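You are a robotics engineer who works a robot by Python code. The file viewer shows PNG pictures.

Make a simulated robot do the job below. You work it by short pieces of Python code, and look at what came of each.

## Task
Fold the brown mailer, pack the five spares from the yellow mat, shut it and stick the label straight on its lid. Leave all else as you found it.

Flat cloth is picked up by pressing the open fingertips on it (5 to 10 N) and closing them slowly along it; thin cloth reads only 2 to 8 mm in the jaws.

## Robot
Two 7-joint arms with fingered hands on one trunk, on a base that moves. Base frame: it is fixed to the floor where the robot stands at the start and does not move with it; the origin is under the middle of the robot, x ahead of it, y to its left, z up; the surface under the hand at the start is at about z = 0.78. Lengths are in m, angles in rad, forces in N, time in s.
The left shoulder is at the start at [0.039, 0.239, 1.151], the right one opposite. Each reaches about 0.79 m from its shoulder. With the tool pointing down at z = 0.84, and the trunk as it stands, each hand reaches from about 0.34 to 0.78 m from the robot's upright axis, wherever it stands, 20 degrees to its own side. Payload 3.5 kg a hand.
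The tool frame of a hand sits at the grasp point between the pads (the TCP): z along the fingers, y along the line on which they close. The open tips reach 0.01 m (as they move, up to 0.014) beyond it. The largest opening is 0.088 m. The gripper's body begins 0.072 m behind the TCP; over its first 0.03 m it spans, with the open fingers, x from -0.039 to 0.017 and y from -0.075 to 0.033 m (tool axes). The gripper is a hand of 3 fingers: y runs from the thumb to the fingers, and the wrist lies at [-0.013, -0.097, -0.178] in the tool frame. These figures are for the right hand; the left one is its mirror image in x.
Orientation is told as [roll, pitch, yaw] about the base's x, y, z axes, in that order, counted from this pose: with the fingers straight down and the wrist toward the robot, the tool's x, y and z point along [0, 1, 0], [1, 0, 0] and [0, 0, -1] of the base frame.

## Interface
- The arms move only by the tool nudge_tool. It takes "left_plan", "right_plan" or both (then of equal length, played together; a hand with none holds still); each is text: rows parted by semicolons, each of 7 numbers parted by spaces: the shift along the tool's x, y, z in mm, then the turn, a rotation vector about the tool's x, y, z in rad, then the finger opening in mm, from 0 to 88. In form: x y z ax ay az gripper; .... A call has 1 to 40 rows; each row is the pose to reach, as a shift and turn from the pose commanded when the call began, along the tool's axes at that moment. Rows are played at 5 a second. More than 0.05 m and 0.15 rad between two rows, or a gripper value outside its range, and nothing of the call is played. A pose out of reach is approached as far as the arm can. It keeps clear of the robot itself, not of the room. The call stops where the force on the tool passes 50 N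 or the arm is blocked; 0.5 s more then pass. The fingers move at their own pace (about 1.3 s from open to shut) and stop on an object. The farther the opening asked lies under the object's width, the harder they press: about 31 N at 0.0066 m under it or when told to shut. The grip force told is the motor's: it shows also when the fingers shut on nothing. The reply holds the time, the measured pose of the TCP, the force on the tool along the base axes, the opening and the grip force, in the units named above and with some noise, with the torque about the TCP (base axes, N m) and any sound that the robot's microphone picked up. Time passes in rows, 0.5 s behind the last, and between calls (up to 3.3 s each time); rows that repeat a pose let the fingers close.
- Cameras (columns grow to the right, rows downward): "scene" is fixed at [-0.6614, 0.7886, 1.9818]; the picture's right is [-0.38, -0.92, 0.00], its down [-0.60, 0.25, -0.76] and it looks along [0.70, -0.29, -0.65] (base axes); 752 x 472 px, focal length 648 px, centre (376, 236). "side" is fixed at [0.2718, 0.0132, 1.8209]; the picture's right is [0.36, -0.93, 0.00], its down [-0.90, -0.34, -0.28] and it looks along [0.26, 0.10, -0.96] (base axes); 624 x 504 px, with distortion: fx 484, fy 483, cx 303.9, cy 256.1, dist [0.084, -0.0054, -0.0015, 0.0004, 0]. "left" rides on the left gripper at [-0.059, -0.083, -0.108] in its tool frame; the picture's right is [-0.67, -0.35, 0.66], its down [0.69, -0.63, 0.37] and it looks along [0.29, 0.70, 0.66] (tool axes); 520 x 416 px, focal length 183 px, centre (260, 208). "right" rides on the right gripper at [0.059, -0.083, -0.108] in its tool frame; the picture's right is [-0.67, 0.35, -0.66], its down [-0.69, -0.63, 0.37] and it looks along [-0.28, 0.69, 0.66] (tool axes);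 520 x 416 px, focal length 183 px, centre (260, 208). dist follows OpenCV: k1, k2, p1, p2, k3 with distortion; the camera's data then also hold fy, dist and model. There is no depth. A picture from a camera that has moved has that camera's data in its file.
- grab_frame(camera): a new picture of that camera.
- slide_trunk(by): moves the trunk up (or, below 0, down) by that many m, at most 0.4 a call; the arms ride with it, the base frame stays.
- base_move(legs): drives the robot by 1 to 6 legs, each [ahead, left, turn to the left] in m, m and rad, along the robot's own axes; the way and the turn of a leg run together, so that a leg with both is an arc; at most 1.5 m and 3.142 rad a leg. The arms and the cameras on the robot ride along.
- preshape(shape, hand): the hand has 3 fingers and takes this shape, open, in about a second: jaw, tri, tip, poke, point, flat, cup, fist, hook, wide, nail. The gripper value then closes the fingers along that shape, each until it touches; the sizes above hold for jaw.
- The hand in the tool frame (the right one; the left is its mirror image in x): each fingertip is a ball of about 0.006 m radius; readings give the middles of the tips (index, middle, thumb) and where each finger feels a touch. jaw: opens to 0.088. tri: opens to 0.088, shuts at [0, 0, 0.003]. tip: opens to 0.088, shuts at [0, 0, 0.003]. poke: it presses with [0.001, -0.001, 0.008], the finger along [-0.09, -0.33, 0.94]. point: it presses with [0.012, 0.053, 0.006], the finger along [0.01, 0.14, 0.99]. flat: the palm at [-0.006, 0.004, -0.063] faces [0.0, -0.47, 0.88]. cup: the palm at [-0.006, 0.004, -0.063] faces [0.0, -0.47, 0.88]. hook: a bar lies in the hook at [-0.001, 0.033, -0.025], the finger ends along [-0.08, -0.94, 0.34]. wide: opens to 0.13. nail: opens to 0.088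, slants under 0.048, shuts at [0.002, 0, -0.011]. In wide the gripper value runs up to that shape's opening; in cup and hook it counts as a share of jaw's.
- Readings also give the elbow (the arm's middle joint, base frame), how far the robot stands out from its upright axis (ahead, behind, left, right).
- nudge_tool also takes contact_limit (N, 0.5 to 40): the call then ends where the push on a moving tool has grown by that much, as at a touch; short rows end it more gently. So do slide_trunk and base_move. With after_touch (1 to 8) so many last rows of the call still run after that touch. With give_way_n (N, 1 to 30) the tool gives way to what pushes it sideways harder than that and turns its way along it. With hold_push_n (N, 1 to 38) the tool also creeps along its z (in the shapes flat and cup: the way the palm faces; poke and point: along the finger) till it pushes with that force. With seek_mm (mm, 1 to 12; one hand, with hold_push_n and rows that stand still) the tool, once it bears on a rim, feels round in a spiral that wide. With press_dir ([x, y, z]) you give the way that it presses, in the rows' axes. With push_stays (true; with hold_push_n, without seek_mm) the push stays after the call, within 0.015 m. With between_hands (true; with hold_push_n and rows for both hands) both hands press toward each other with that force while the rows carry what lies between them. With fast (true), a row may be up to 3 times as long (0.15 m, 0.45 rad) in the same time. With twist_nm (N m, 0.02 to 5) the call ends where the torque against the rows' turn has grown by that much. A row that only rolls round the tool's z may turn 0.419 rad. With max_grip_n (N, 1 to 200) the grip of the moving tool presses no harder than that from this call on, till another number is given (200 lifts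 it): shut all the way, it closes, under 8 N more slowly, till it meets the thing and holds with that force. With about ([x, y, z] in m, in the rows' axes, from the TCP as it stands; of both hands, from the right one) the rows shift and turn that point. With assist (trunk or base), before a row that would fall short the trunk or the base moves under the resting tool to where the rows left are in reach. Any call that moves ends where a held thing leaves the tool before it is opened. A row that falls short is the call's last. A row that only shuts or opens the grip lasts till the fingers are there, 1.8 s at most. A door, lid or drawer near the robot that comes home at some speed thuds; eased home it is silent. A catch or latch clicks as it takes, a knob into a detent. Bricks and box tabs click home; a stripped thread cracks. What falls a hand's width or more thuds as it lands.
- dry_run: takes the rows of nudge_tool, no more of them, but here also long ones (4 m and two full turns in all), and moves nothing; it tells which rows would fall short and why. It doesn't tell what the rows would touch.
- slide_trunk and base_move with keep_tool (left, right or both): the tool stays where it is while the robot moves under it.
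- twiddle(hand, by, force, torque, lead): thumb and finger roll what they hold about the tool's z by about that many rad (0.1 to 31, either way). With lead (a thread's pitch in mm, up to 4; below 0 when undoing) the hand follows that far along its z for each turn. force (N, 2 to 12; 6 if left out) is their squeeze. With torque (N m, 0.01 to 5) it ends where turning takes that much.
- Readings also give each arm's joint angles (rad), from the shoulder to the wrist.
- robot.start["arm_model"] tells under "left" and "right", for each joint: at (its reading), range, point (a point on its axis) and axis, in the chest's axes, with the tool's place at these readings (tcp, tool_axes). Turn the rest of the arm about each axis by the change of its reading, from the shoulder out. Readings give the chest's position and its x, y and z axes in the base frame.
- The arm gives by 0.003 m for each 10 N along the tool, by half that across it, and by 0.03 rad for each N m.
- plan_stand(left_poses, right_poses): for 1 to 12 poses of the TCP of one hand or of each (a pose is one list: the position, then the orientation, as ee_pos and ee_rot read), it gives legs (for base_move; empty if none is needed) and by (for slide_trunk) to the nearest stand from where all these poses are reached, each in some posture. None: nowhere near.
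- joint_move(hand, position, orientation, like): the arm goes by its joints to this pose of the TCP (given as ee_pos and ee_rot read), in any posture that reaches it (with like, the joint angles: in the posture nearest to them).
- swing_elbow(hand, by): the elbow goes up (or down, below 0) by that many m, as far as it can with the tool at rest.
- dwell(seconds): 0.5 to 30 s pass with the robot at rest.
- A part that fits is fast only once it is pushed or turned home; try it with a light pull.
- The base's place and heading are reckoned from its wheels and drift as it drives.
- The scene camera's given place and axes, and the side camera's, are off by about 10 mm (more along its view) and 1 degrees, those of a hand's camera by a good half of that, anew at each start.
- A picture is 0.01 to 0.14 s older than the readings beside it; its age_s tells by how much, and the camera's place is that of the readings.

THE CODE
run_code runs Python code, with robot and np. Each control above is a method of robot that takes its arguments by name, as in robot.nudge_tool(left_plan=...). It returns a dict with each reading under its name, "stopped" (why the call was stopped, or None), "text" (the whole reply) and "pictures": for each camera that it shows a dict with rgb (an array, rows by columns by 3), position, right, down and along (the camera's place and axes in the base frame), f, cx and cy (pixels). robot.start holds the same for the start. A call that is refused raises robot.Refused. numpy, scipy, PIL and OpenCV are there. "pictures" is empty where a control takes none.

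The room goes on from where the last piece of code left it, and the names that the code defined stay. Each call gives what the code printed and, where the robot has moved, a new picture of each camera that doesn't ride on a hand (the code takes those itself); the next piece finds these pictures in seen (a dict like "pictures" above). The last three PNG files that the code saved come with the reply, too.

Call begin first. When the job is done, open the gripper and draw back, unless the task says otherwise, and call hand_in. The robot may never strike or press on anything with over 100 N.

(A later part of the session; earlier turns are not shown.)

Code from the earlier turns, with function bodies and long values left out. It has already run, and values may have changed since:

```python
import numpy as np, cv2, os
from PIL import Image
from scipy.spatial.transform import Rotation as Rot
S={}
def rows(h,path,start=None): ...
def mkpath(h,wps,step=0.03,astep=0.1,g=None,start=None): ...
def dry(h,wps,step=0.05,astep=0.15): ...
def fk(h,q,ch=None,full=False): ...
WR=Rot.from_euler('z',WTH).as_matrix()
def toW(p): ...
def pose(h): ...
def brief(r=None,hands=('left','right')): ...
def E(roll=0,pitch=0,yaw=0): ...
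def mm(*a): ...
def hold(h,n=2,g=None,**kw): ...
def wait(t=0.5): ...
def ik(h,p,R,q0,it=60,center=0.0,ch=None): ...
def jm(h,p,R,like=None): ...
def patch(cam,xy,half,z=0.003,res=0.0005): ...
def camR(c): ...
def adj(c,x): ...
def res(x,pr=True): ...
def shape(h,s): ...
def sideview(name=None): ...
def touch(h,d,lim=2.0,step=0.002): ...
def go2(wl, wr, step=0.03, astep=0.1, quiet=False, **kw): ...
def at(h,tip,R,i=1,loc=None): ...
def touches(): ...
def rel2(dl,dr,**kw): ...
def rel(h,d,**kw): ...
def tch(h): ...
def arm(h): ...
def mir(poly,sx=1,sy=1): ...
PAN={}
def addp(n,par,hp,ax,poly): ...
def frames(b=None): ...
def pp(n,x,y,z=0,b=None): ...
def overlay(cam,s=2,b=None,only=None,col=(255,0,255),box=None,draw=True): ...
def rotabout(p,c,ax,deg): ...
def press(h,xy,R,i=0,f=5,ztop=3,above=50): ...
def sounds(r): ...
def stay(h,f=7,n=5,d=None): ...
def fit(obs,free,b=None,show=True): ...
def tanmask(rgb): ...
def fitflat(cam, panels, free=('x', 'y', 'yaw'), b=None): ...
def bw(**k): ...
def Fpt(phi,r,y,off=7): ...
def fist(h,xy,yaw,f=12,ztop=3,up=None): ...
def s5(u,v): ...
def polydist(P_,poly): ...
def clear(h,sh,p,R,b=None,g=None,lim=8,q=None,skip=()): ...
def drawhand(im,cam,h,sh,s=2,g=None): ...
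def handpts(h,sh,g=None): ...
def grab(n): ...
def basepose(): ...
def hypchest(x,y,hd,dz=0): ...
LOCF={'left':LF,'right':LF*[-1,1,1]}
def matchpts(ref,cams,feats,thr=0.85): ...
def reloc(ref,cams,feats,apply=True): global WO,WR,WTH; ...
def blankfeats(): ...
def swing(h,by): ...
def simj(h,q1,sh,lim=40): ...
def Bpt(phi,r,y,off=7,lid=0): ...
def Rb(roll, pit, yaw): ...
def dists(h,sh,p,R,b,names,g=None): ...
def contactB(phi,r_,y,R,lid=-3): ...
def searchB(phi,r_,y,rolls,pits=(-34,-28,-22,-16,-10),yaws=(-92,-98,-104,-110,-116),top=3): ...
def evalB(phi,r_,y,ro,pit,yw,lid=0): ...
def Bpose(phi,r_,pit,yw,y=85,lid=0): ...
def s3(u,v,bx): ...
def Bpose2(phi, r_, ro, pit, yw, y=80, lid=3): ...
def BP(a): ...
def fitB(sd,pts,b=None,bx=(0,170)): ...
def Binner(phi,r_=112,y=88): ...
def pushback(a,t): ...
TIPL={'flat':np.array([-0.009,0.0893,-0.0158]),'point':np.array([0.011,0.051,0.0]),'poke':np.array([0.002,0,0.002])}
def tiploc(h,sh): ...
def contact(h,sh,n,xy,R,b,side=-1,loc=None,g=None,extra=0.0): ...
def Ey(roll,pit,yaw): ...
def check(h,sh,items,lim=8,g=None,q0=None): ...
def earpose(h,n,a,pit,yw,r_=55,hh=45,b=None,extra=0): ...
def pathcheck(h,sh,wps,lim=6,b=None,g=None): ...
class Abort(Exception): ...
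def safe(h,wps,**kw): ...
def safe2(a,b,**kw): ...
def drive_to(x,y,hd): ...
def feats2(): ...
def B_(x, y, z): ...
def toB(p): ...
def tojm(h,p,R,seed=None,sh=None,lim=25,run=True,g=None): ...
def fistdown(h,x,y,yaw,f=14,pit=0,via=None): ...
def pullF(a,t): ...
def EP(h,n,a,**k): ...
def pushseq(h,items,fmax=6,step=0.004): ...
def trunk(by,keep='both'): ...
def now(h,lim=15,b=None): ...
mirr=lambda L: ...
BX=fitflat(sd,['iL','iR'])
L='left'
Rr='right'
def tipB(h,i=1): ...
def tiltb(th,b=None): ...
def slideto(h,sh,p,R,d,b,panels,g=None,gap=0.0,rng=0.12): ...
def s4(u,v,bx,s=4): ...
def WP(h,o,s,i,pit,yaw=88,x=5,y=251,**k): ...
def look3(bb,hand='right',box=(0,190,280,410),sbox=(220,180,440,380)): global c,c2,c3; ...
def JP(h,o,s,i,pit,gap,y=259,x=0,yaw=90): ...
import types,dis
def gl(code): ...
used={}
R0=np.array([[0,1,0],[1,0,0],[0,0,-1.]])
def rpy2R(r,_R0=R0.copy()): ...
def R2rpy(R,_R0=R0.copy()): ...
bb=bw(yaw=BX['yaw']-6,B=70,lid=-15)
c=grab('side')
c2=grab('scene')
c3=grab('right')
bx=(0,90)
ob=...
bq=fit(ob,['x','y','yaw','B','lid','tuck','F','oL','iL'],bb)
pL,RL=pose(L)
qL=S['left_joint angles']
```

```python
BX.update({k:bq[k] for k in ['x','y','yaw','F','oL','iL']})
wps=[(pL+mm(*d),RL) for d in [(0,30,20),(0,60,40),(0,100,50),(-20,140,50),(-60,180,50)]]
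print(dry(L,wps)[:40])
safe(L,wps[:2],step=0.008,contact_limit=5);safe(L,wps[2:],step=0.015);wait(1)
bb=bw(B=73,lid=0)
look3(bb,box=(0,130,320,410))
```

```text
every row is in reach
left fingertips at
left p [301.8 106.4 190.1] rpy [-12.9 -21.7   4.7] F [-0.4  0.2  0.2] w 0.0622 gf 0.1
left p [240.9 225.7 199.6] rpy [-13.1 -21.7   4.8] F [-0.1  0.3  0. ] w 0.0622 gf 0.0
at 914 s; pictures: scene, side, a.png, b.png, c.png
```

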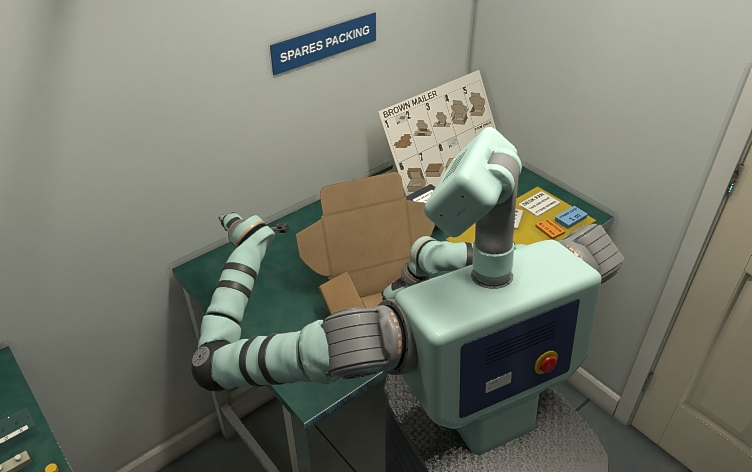

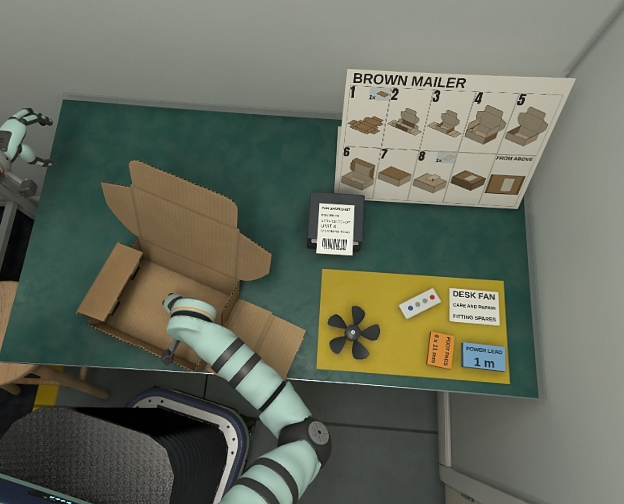

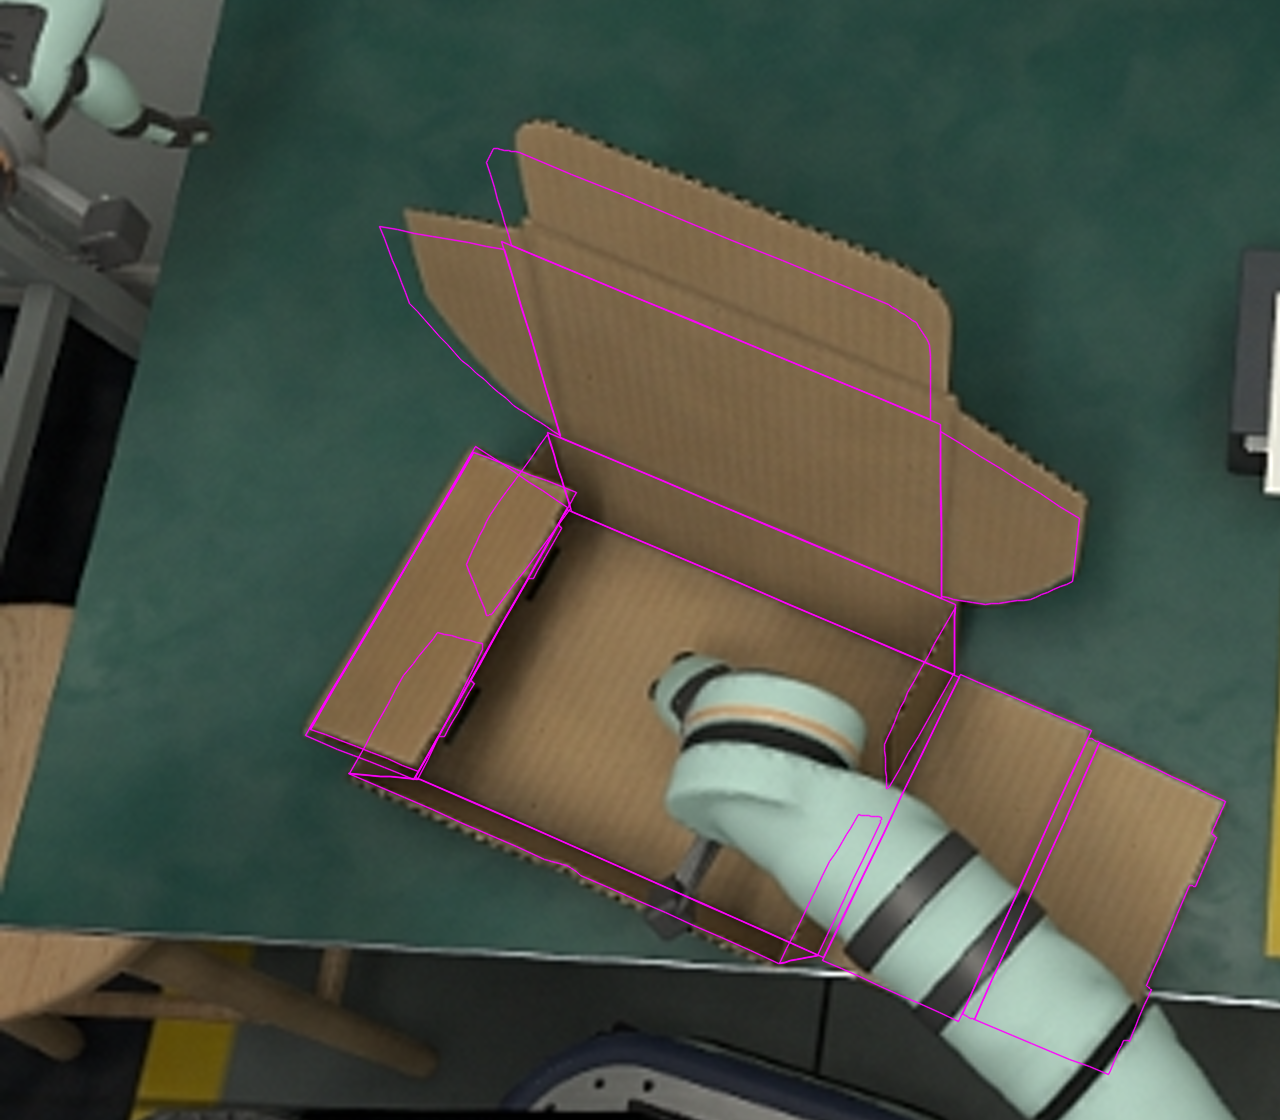

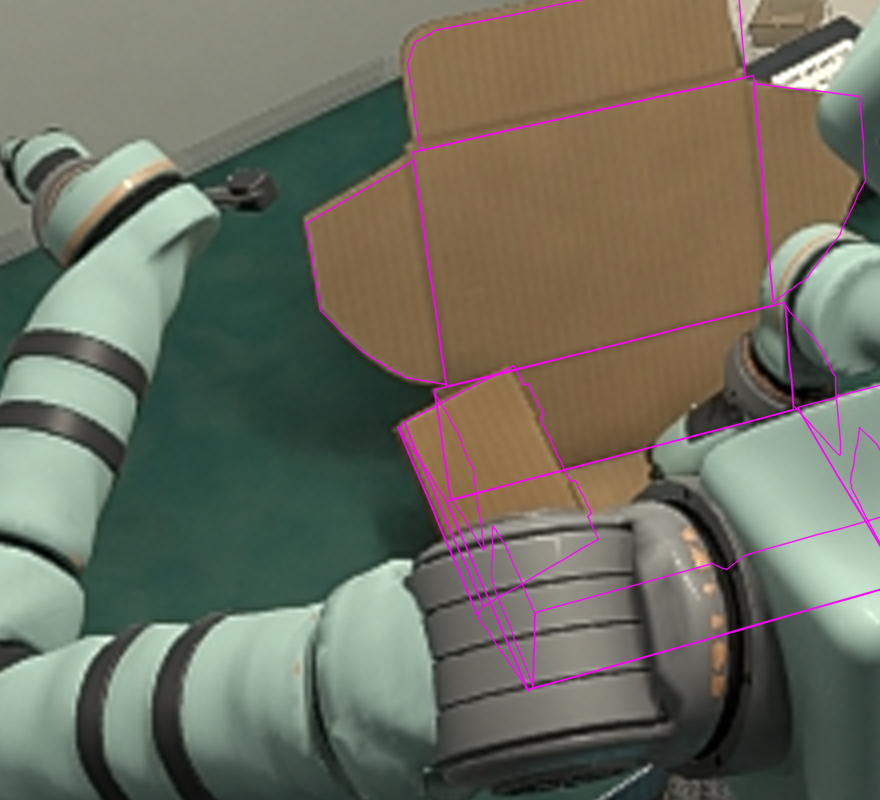

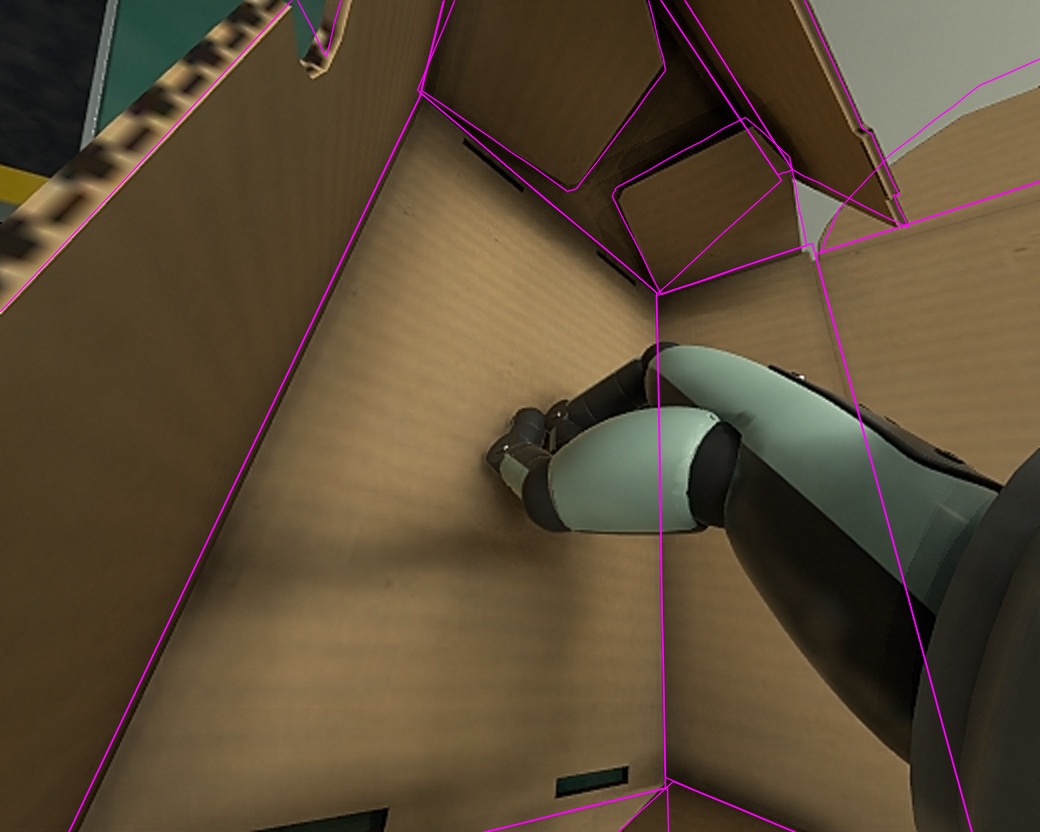

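```python
BX.update(B=71,lid=-3,tuck=1)
def mind(h,sh,p,R,b,g=None,q=None,skip=(),skiplab=()):
    pts,rad,lab=handpts(h,sh,g);W=p+pts@R.T
    if q is not None:
        J=fk(h,q,full=True)[2];W=np.vstack([W,np.linspace(J[3],J[5],12)]);rad=np.r_[rad,np.linspace(0.058,0.042,12)];lab=np.r_[lab,['forearm']*12]
    Fr=frames(b);best=(1e9,'','')
    for n,P_ in PAN.items():
        d=polydist((W-Fr[n][1])@Fr[n][0],P_['poly'])-rad
        if n in skip: d=np.where([l[:-1] in('index','middle','thumb') for l in lab],1,d)
        i=d.argmin()
        if d[i]*1000<best[0]: best=(round(d[i]*1000,1),lab[i],n)
    d=np.hypot(np.maximum(W[:,2],0),np.maximum(-0.163-W[:,0],0))-rad;i=d.argmin()
    if d[i]*1000<best[0]: best=(round(d[i]*1000,1),lab[i],'table')
    return best
print(TIPL)
res_=[]
for sh,g_,loc,pits in [('flat',None,LOCF[L],(-25,-15)),('jaw',0,mm(0,0,3),(-55,-40,-25))]:
  for yw in (-80,-90,-100,-110):
    for pit in pits:
      for rol in (-20,0,20):
        R_=Ey(rol,pit,yw);worst=(99,);q_=np.array([0.5,0.9,-0.4,1.4,2.2,-1.6,-0.8]);em=0
        for Bv in (68,80,91):
            b_=bw(B=Bv);p_,_=contact(L,sh,'B',(81.5+60,92),R_,b_,loc=loc,g=g_)
            q_,e_,_=ik(L,p_,R_,q_,center=0.2);em=max(em,e_)
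            worst=min(worst,mind(L,sh,p_,R_,b_,g_,q_,skip=('B',)))
        res_.append((worst[0],sh,yw,pit,rol,worst[1:],round(em,3),np.round(q_,2)))
for r_ in sorted([r for r in res_ if r[6]<0.002],key=lambda r:-r[0])[:12]: print(r_)
```

```text
{'flat': array([-0.009 ,  0.0893, -0.0158]), 'point': array([0.011, 0.051, 0.   ]), 'poke': array([0.002, 0.   , 0.002])}
(np.float64(-1.1), 'flat', -110, -15, 20, (np.str_('thumb2'), 'oL'), np.float64(0.0), array([ 0.85,  0.35, -0.05,  0.83,  1.99, -1.99, -1.39]))
(np.float64(-5.6), 'flat', -100, -25, 20, (np.str_('thumb2'), 'oL'), np.float64(0.0), array([ 0.73,  0.29,  0.1 ,  0.89,  1.98, -1.92, -1.36]))
(np.float64(-6.9), 'flat', -90, -25, 0, (np.str_('thumb2'), 'oL'), np.float64(0.0), array([ 0.79,  0.33,  0.02,  0.82,  2.05, -2.02, -1.02]))
(np.float64(-6.9), 'flat', -90, -15, 20, (np.str_('thumb2'), 'oL'), np.float64(0.0), array([ 0.58,  0.43, -0.12,  1.3 ,  1.83, -1.58, -1.17]))
(np.float64(-6.9), 'flat', -100, -15, 20, (np.str_('thumb2'), 'oL'), np.float64(0.0), array([ 0.7 ,  0.4 , -0.09,  1.09,  1.94, -1.79, -1.27]))
(np.float64(-7.4), 'flat', -80, -15, -20, (np.str_('thumb2'), 'iL'), np.float64(0.0), array([ 0.84,  0.42, -0.19,  0.86,  2.17, -2.09, -0.58]))
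(np.float64(-7.6), 'flat', -90, -15, 0, (np.str_('thumb2'), 'oL'), np.float64(0.0), array([ 0.77,  0.44, -0.19,  1.02,  2.04, -1.91, -0.9 ]))
(np.float64(-8.0), 'flat', -80, -25, 0, (np.str_('thumb2'), 'oL'), np.float64(0.0), array([ 0.63,  0.35, -0.02,  1.09,  1.99, -1.8 , -0.94]))
(np.float64(-8.0), 'flat', -90, -25, 20, (np.str_('index0'), 'oL'), np.float64(0.0), array([ 0.58,  0.31,  0.05,  1.15,  1.91, -1.69, -1.28]))
(np.float64(-8.3), 'flat', -80, -15, 20, (np.str_('index0'), 'iL'), np.float64(0.0), array([ 0.49,  0.47, -0.18,  1.47,  1.7 , -1.35, -1.04]))
(np.float64(-8.4), 'flat', -80, -15, 0, (np.str_('thumb1'), 'oL'), np.float64(0.0), array([ 0.65,  0.47, -0.2 ,  1.24,  1.94, -1.71, -0.79]))
(np.float64(-9.0), 'flat', -80, -25, 20, (np.str_('index0'), 'oL'), np.float64(0.0), array([ 0.46,  0.33, -0.01,  1.34,  1.8 , -1.44, -1.21]))
at 914 s; pictures: none, as the robot has not moved
```

```python
def earpinch(Bv,r=56,hh=42,rol0=12):
    b_=bw(B=Bv);p_=pp('eBR',81.5+hh,-(118+r),0,b_)
    return (p_,Ey(0,0,0)@Ey(0,0,0).T@Rot.from_rotvec(-eyB()*np.radians(Bv-90+19+rol0)).as_matrix()@Ey(0,0,90)),b_
def exB(): a=np.radians(BX['yaw']);return np.array([np.cos(a),np.sin(a),0])
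def eyB(): a=np.radians(BX['yaw']);return np.array([-np.sin(a),np.cos(a),0])
its=[(v,)+earpinch(v,rol0=-4) for v in (71,81,91)]
for t,w,b_ in its: print(t,toB(w[0]),np.round(np.degrees(R2rpy(w[1])),1))
check(Rr,'jaw',its,lim=20,g=36)
its=[(v,)+earpinch(v,rol0=10) for v in (71,81,91)]
for t,w,b_ in its: print(t,toB(w[0]),np.round(np.degrees(R2rpy(w[1])),1))
check(Rr,'jaw',its,lim=20,g=36)
park=[(mm(130,270,190),E(0,-20,-40)),(mm(60,250,165),E(0,-20,-85)),(B_(0,190,145),Ey(0,-20,-90))]
print(pathcheck(L,'jaw',park,lim=25,g=64),dry(L,park)[:200])
q_=np.array(S['left_joint angles'])
for p_,R_,_ in mkpath(L,park,0.04,0.3):
    q_,e_,_=ik(L,p_,R_,q_,center=0.2);print(np.round(q_,2),round(e_,3))
```

```text
71 [  42.2 -118.    59.4] [ 4.   0.  70.4]
81 [  32.8 -118.    51.7] [-6.   0.  70.4]
91 [  24.8 -118.    42.5] [-16.    0.   70.4]
71 [ 0.78  0.82 -0.77  1.75  1.86 -1.36 -0.28] 0.0 index2~eBR:17 middle2~eBR:17 thumb2~eBR:17 index1~eBR:19 thumb1~eBR:19
81 [ 0.71  0.87 -0.79  1.9   1.61 -1.22 -0.27] 0.0 index2~eBR:17 middle2~eBR:17 thumb2~eBR:17 index1~eBR:19 thumb1~eBR:19
91 [ 0.62  0.89 -0.8   2.03  1.33 -1.1  -0.25] 0.0 index2~eBR:17 middle2~eBR:17 thumb2~eBR:17 index1~eBR:19 thumb1~eBR:19
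71 [  42.2 -118.    59.4] [-10.    0.   70.4]
81 [  32.8 -118.    51.7] [-20.    0.   70.4]
91 [  24.8 -118.    42.5] [-30.    0.   70.4]
71 [ 0.74  0.9  -0.82  1.93  1.55 -1.15 -0.27] 0.0 index2~eBR:17 middle2~eBR:17 thumb2~eBR:17 index1~eBR:19 thumb1~eBR:19
81 [ 0.64  0.91 -0.82  2.05  1.26 -1.06 -0.24] 0.0 index2~eBR:17 middle2~eBR:17 thumb2~eBR:17 index1~eBR:19 thumb1~eBR:19
91 [ 0.51  0.88 -0.8   2.14  0.95 -1.   -0.24] 0.0 index2~eBR:17 middle2~eBR:17 thumb2~eBR:17 thumb0~eFR:18 index1~eBR:19 thumb1~eBR:19
0 every row is in reach
left fingertips at the last pose, as now bent (base frame): [[0.352, 0.493, 0.935], [0.366, 0.493, 0.936], [0.36, 0.564, 0.912]]
[ 0.6   1.06 -0.38  1.91  0.87 -1.12  1.19] 0.0
[ 0.5   1.25 -0.38  1.98  1.04 -0.87  0.89] 0.0
[ 0.43  1.46 -0.43  2.02  1.3  -0.6   0.49] 0.0
[ 0.34  1.38 -0.3   1.96  1.83 -0.68 -0.16] 0.0
[ 0.29  1.04 -0.01  1.89  2.04 -1.23 -0.35] 0.0
[ 0.34  0.91  0.04  1.81  2.23 -1.58 -0.44] 0.0
[ 0.4   0.88 -0.04  1.79  2.29 -1.66 -0.48] 0.0
[ 0.47  0.86 -0.14  1.76  2.35 -1.71 -0.53] 0.0
[ 0.55  0.84 -0.25  1.72  2.4  -1.76 -0.58] 0.0
at 914 s; pictures: scene, side
```

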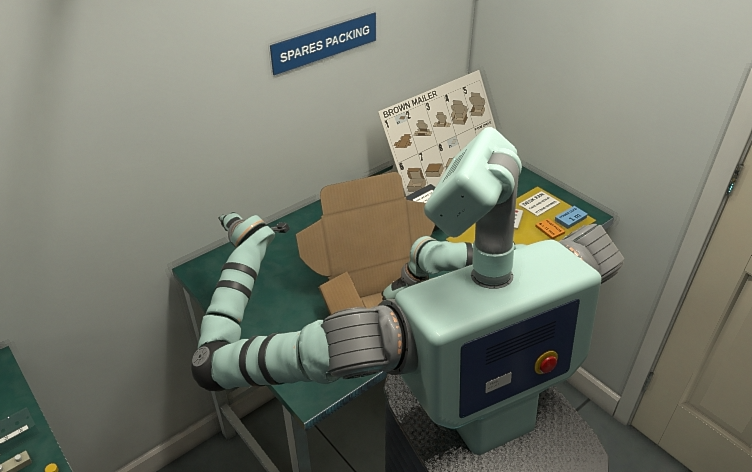

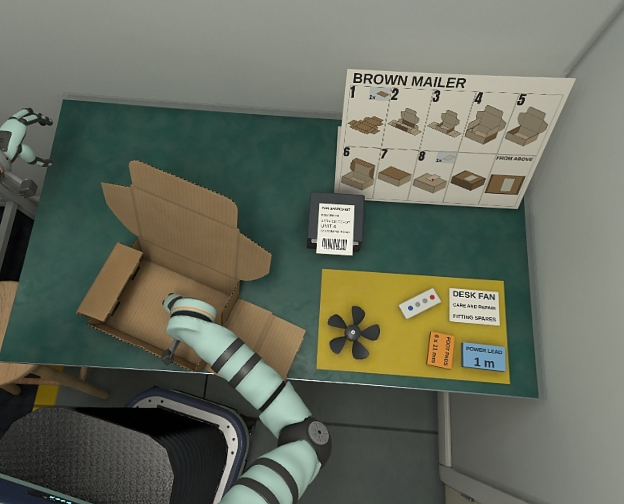

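```python
_rows_plain=rows
def rows(h,path,start=None):
    pf,Rf_=fk(h,S[h+'_joint angles']);pm,Rm=pose(h)
    assert np.linalg.norm(pf-pm)<0.02 and np.linalg.norm(Rot.from_matrix(Rf_@Rm.T).as_rotvec())<0.12,'pose conversion is off'
    assert abs(np.linalg.det(WR)-1)<1e-6 and np.allclose(R0,[[0,1,0],[1,0,0],[0,0,-1]])
    return _rows_plain(h,path,start)
safe(L,park,step=0.02,astep=0.08);arm(L)
pR,RR_=pose(Rr)
safe(Rr,[(pR+mm(0,0,15),RR_)],step=0.005,quiet=True)
up=[(pR+mm(0,0,115),RR_),(B_(35,-105,130),Ey(0,0,90))]
print(pathcheck(Rr,'fist',up,lim=5),dry(Rr,up)[:30])
safe(Rr,up,step=0.02,astep=0.08)
shape(Rr,'jaw');hold(Rr,3,36,max_grip_n=15);arm(Rr)
look3(BX,box=(0,130,320,410))
```

```text
left p [ 26.9 175.4 146.1] rpy [  -0.2  -19.8 -109.6] F [ 0.  -0.2 -0.4] w 0.0622 gf 0.1
left q [0.672, 1.079, -0.545, 1.735, 2.517, -1.443, -0.805] elbow [-124.  506.  272.] wrist [ 88. 313. 284.]
0 every row is in reach
right fi
right p [ -39.6 -115.1  132. ] rpy [ 0.2 -0.1 70.3] F [-0.4  0.3 -0.2] w 0.0002 gf 0.2
right q [0.82, 0.829, -0.635, 1.93, 1.869, -1.527, -0.038] elbow [-284. -379.  240.] wrist [ -61. -211.  310.]
at 926 s; pictures: scene, side, a.png, b.png, c.png
```

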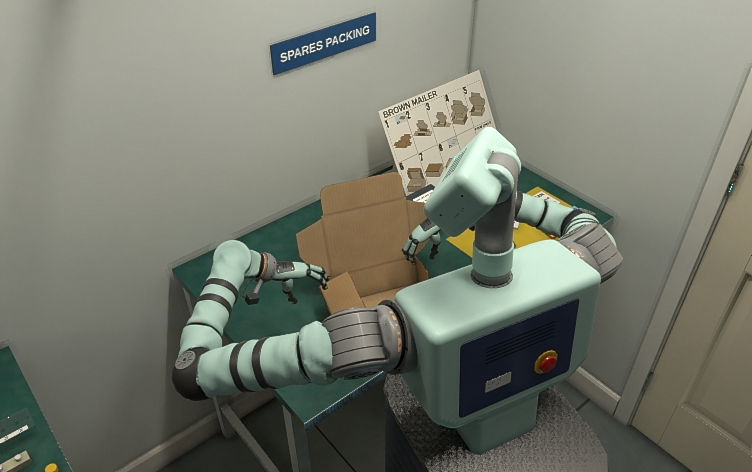

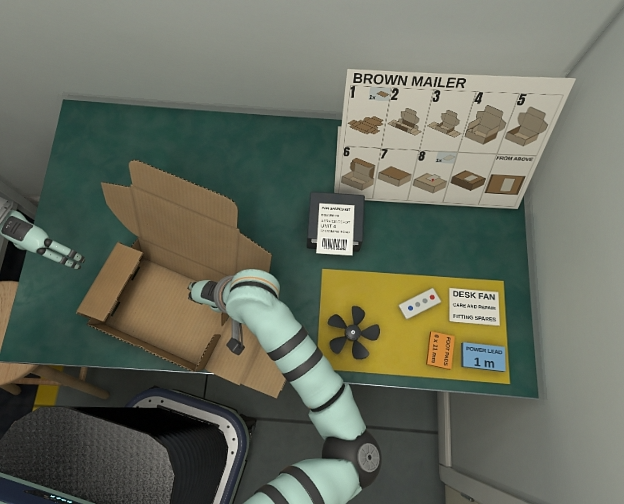

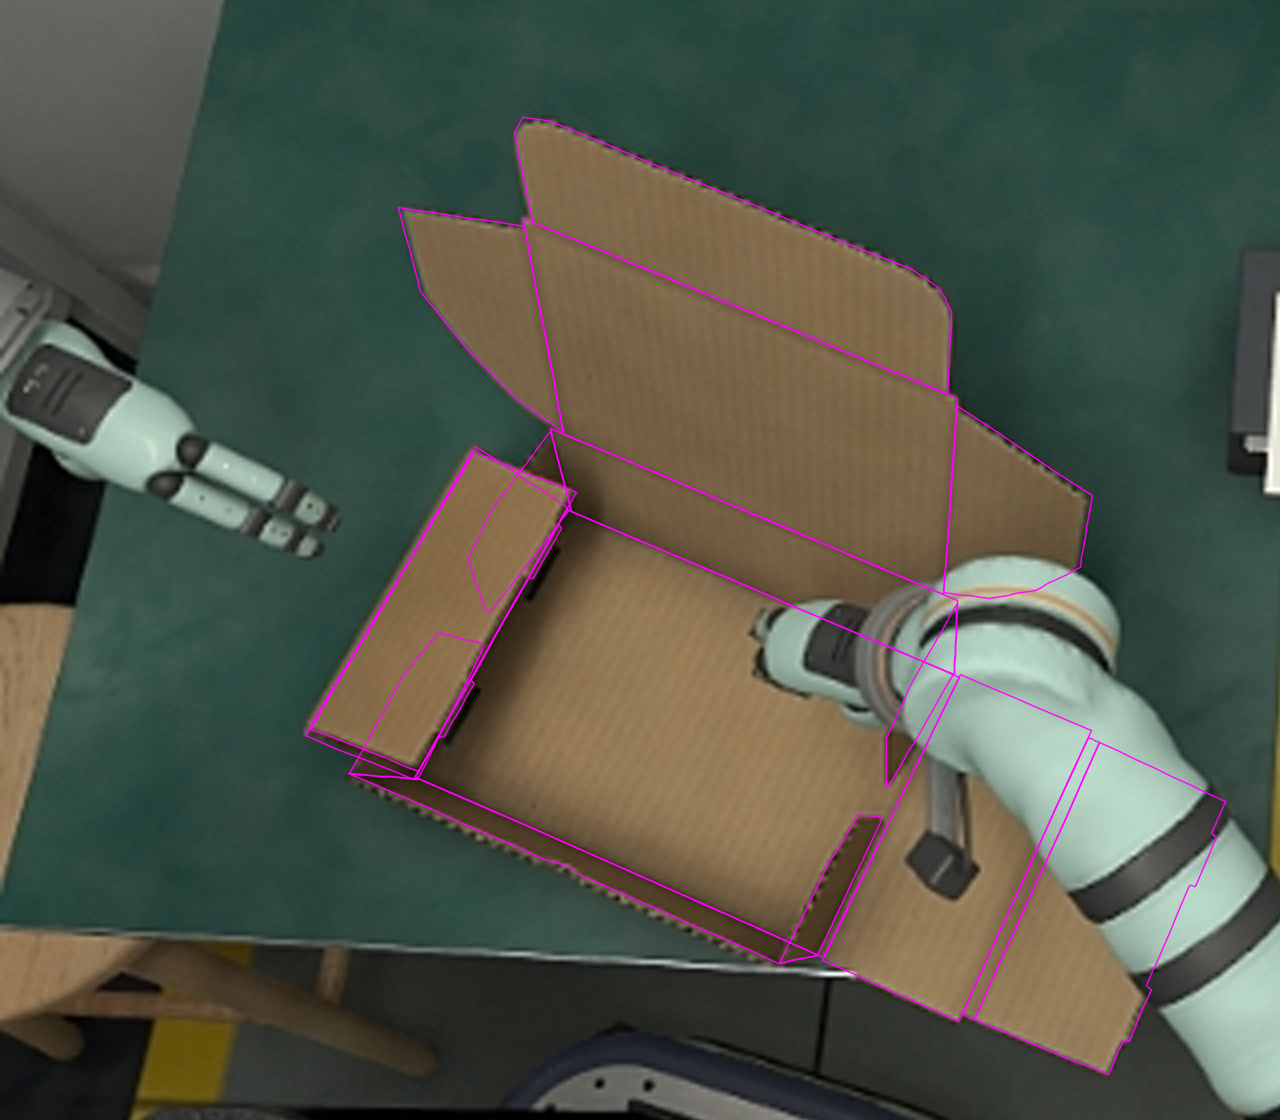

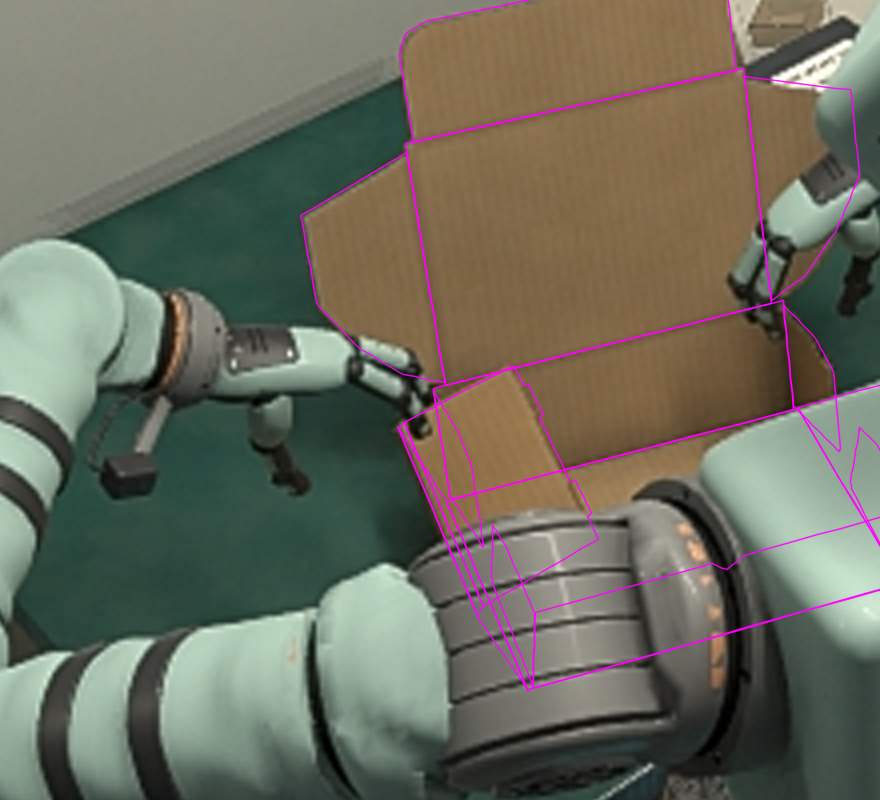

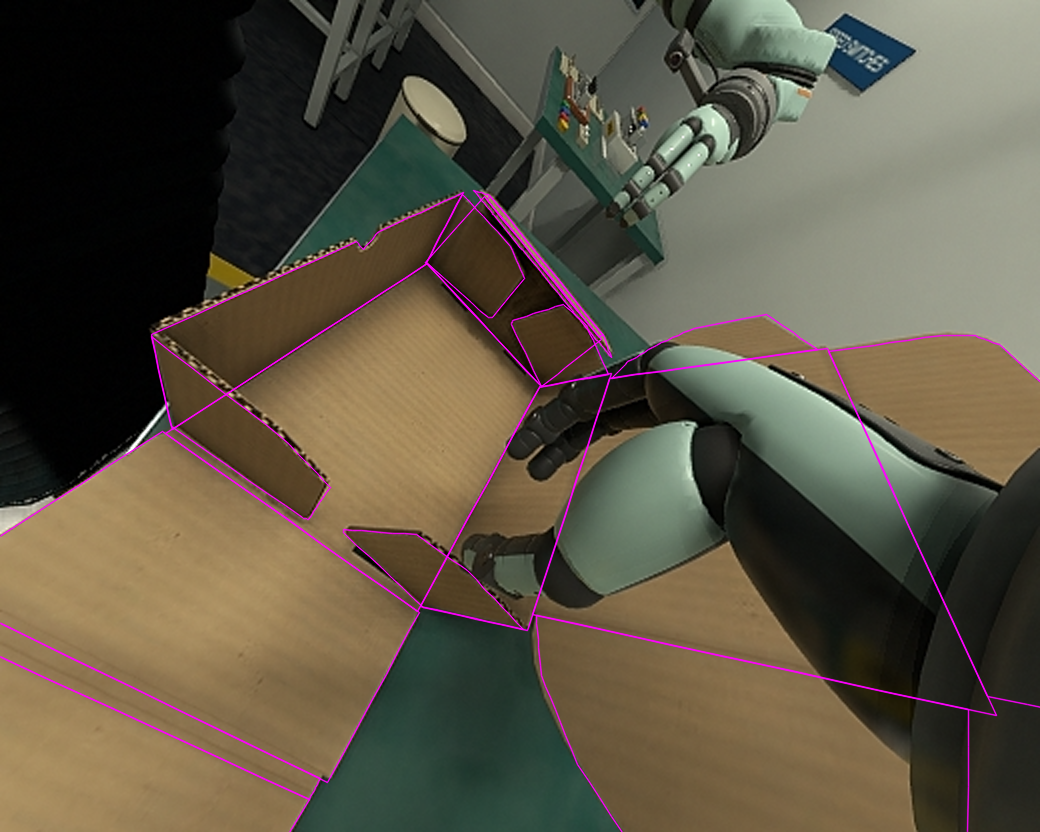

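```python
w71,_=earpinch(71,rol0=0)
safe(Rr,[(w71[0]+mm(0,0,60),w71[1]),w71],step=0.01,quiet=True)
hold(Rr,6,0,max_grip_n=15);brief(None,[Rr]);print(tch(Rr))
pushseq(Rr,[(v,earpinch(v,rol0=0)[0]) for v in (76,81,86,90)],fmax=9,step=0.002)
look3(bw(B=90),box=(0,130,320,410))
```

```text
right p [ -36.1 -127.6   58.7] rpy [-0.2  0.2 70.8] F [0.6 1.1 0.1] w 0.0 gf 15.1
[[0.0049, -0.0014, 0.0034], [-0.0083, -0.0018, 0.003], [0.0004, -0.005, 0.0026]]
76 [ 0.4  0.2 -0.3] [ 0.2 -0.3 -0.1] [[0.0065, 0.0004, 0.0027], [-0.0088, -0.0019, 0.0029], [0.0003, -0.0044, 0.0017]]
81 [-0.8  0.   1.4] [-0.3  0.5  0.1] [[0.0059, -0.0006, 0.0032], [-0.0075, -0.0017, 0.0029], [0.0001, -0.0048, 0.0018]]
86 [-0.9 -0.1 -0.5] [0.3 0.4 0.7] [[0.0064, -0.0003, 0.0028], [-0.0083, -0.0018, 0.0028], [0.0016, -0.0051, 0.0022]]
90 [-1.1  0.1  0. ] [ 0.1 -0.   0.9] [[0.0062, -0.0002, 0.0034], [-0.0082, -0.0017, 0.0026], [0.0007, -0.005, 0.0024]]
at 937 s; pictures: scene, side, a.png, b.png, c.png
```

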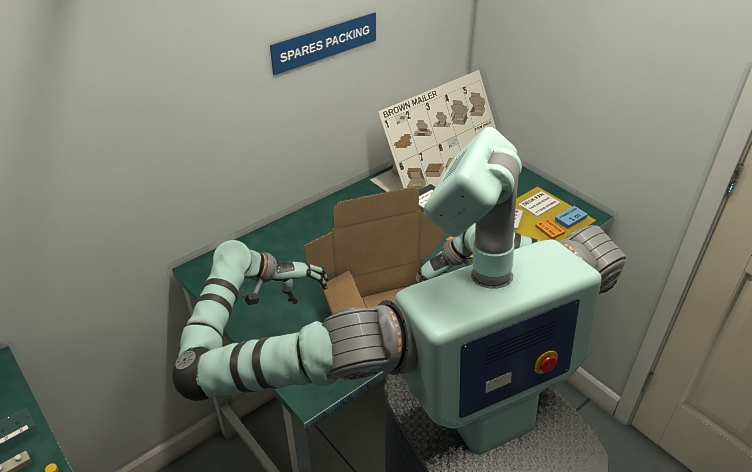

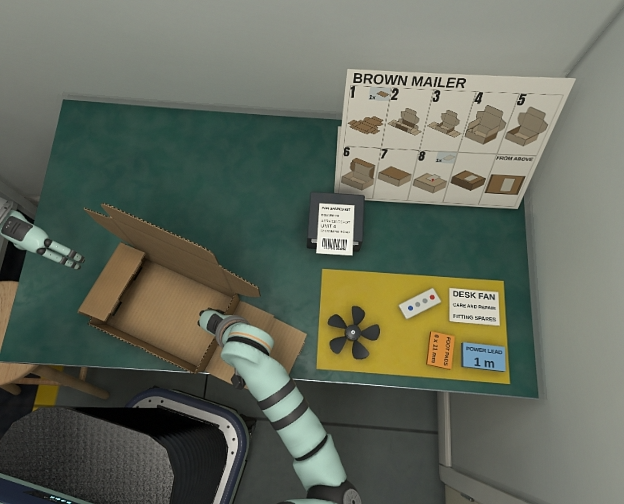

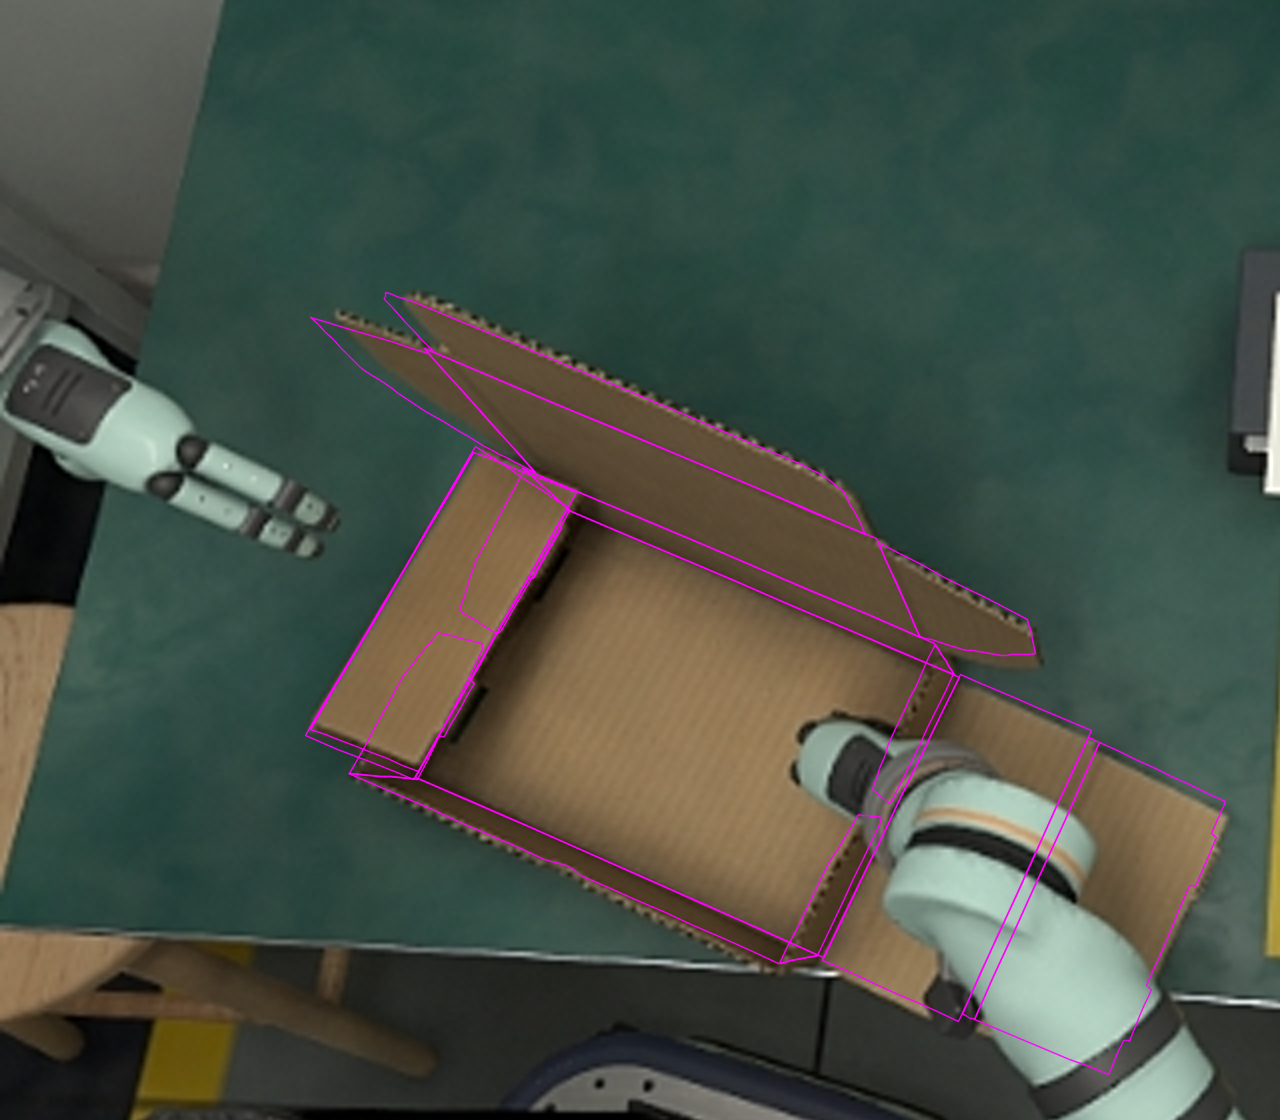

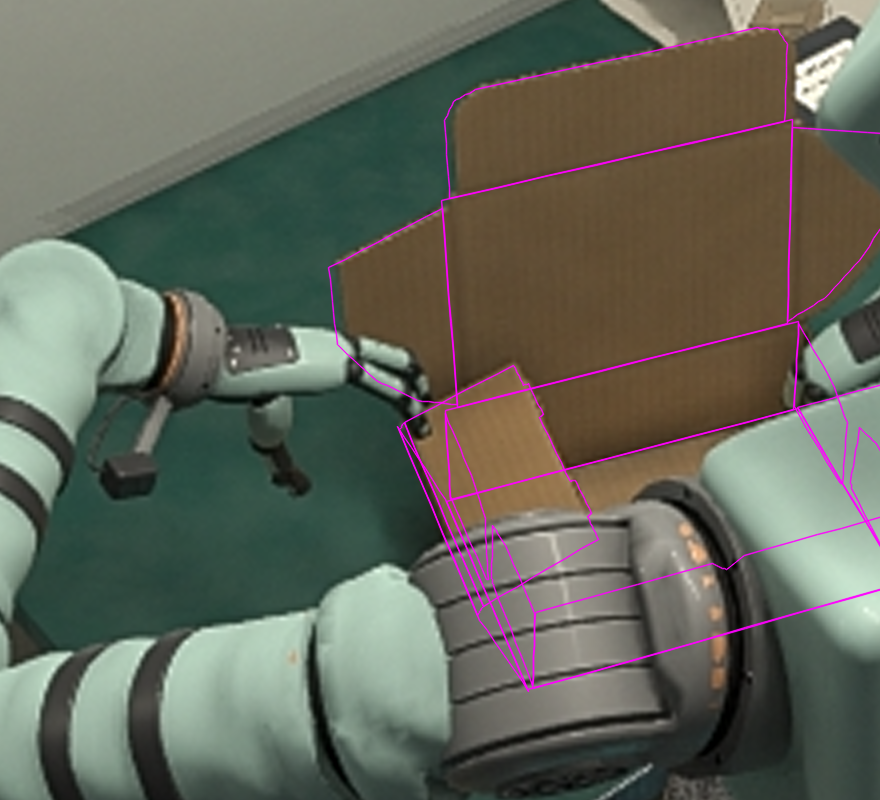

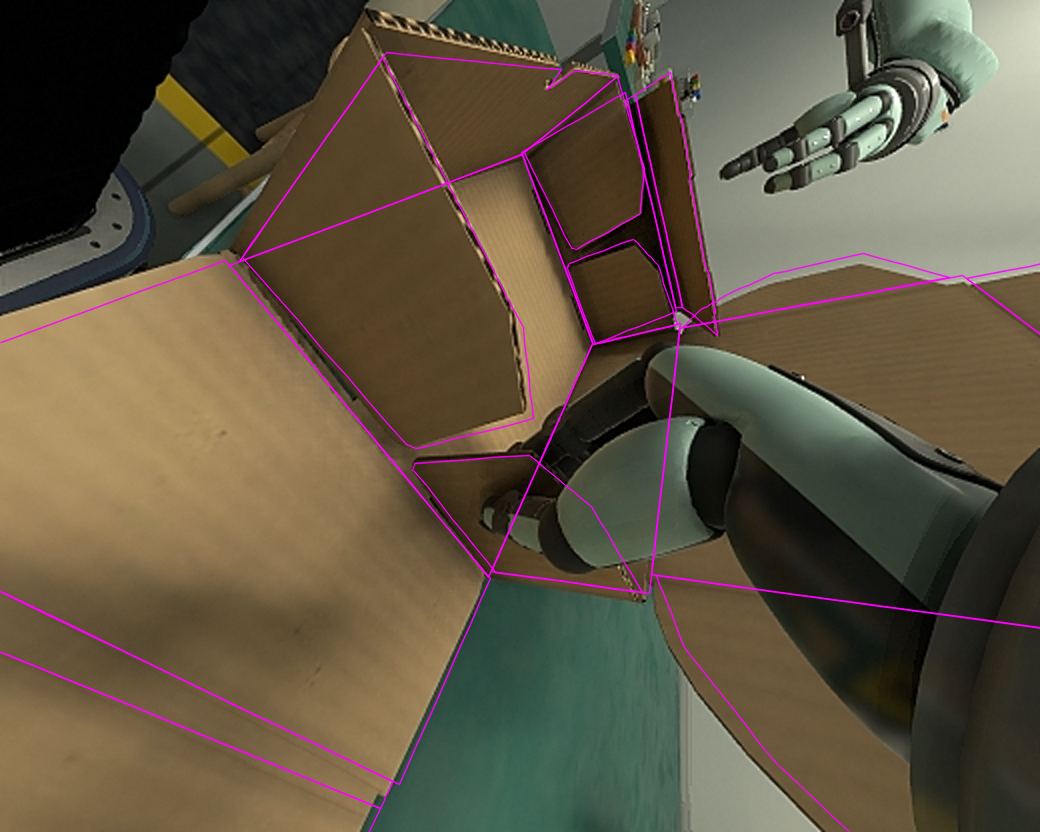

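```python
bx=(0,130)
ob=[(c,'iL',(76.5,282.5,-1.5),s4(583,492,bx)),(c,'iL',(-76.5,282.5,-1.5),s4(421,763,bx)),(c,'oL',(-83,200,-1.5),s4(312,726,bx)),(c,'oL',(83,200,-1.5),s4(483,449,bx)),
(c,'iR',(76.5,-282.5,1.5),s4(1227,817,bx)),(c,'oR',(83,-200,1.5),s4(1092,742,bx)),(c,'F',(-159,-118,0),s4(780,972,bx)),(c,'wL',(290,180,0),s4(338,314,bx)),(c,'wR',(290,-180,0),s4(1032,626,bx)),
(c3,'iL',(76.5,282.5,0),s4(716,332,(0,0),2)),(c3,'iL',(-76.5,282.5,0),s4(671,73,(0,0),2)),(c3,'B',(160.5,-118,0),s4(645,600,(0,0),2))]
bq=fit(ob,['x','y','yaw','B','lid','F','oL','iL'],bw(B=89))
def turnabout(h,axis_pt,axis,deg):
    p_,R_=pose(h);Q=Rot.from_rotvec(np.array(axis)*np.radians(deg)).as_matrix();return (axis_pt+Q@(p_-axis_pt),Q@R_)
BX.update({k:bq[k] for k in ['x','y','yaw','B','lid','F','oL','iL']})
look3(BX,box=(0,130,320,410))
```

```text
{'x': -39.6, 'y': -6.6, 'yaw': -20.8, 'B': 90.7, 'lid': -5.8, 'F': 83.1, 'oL': 68.3, 'iL': 40.3} res [-0.7  0.1 -1.1  1.4 -1.5  1.2 -0.2 -1.   0.5  0.1  0.9  0.3 -0.4 -0.2 -2.1 -1.1  1.4  0.3  0.8  2.8 -0.3 -0.  -0.6  0.2]
at 937 s; pictures: a.png, b.png, c.png
```

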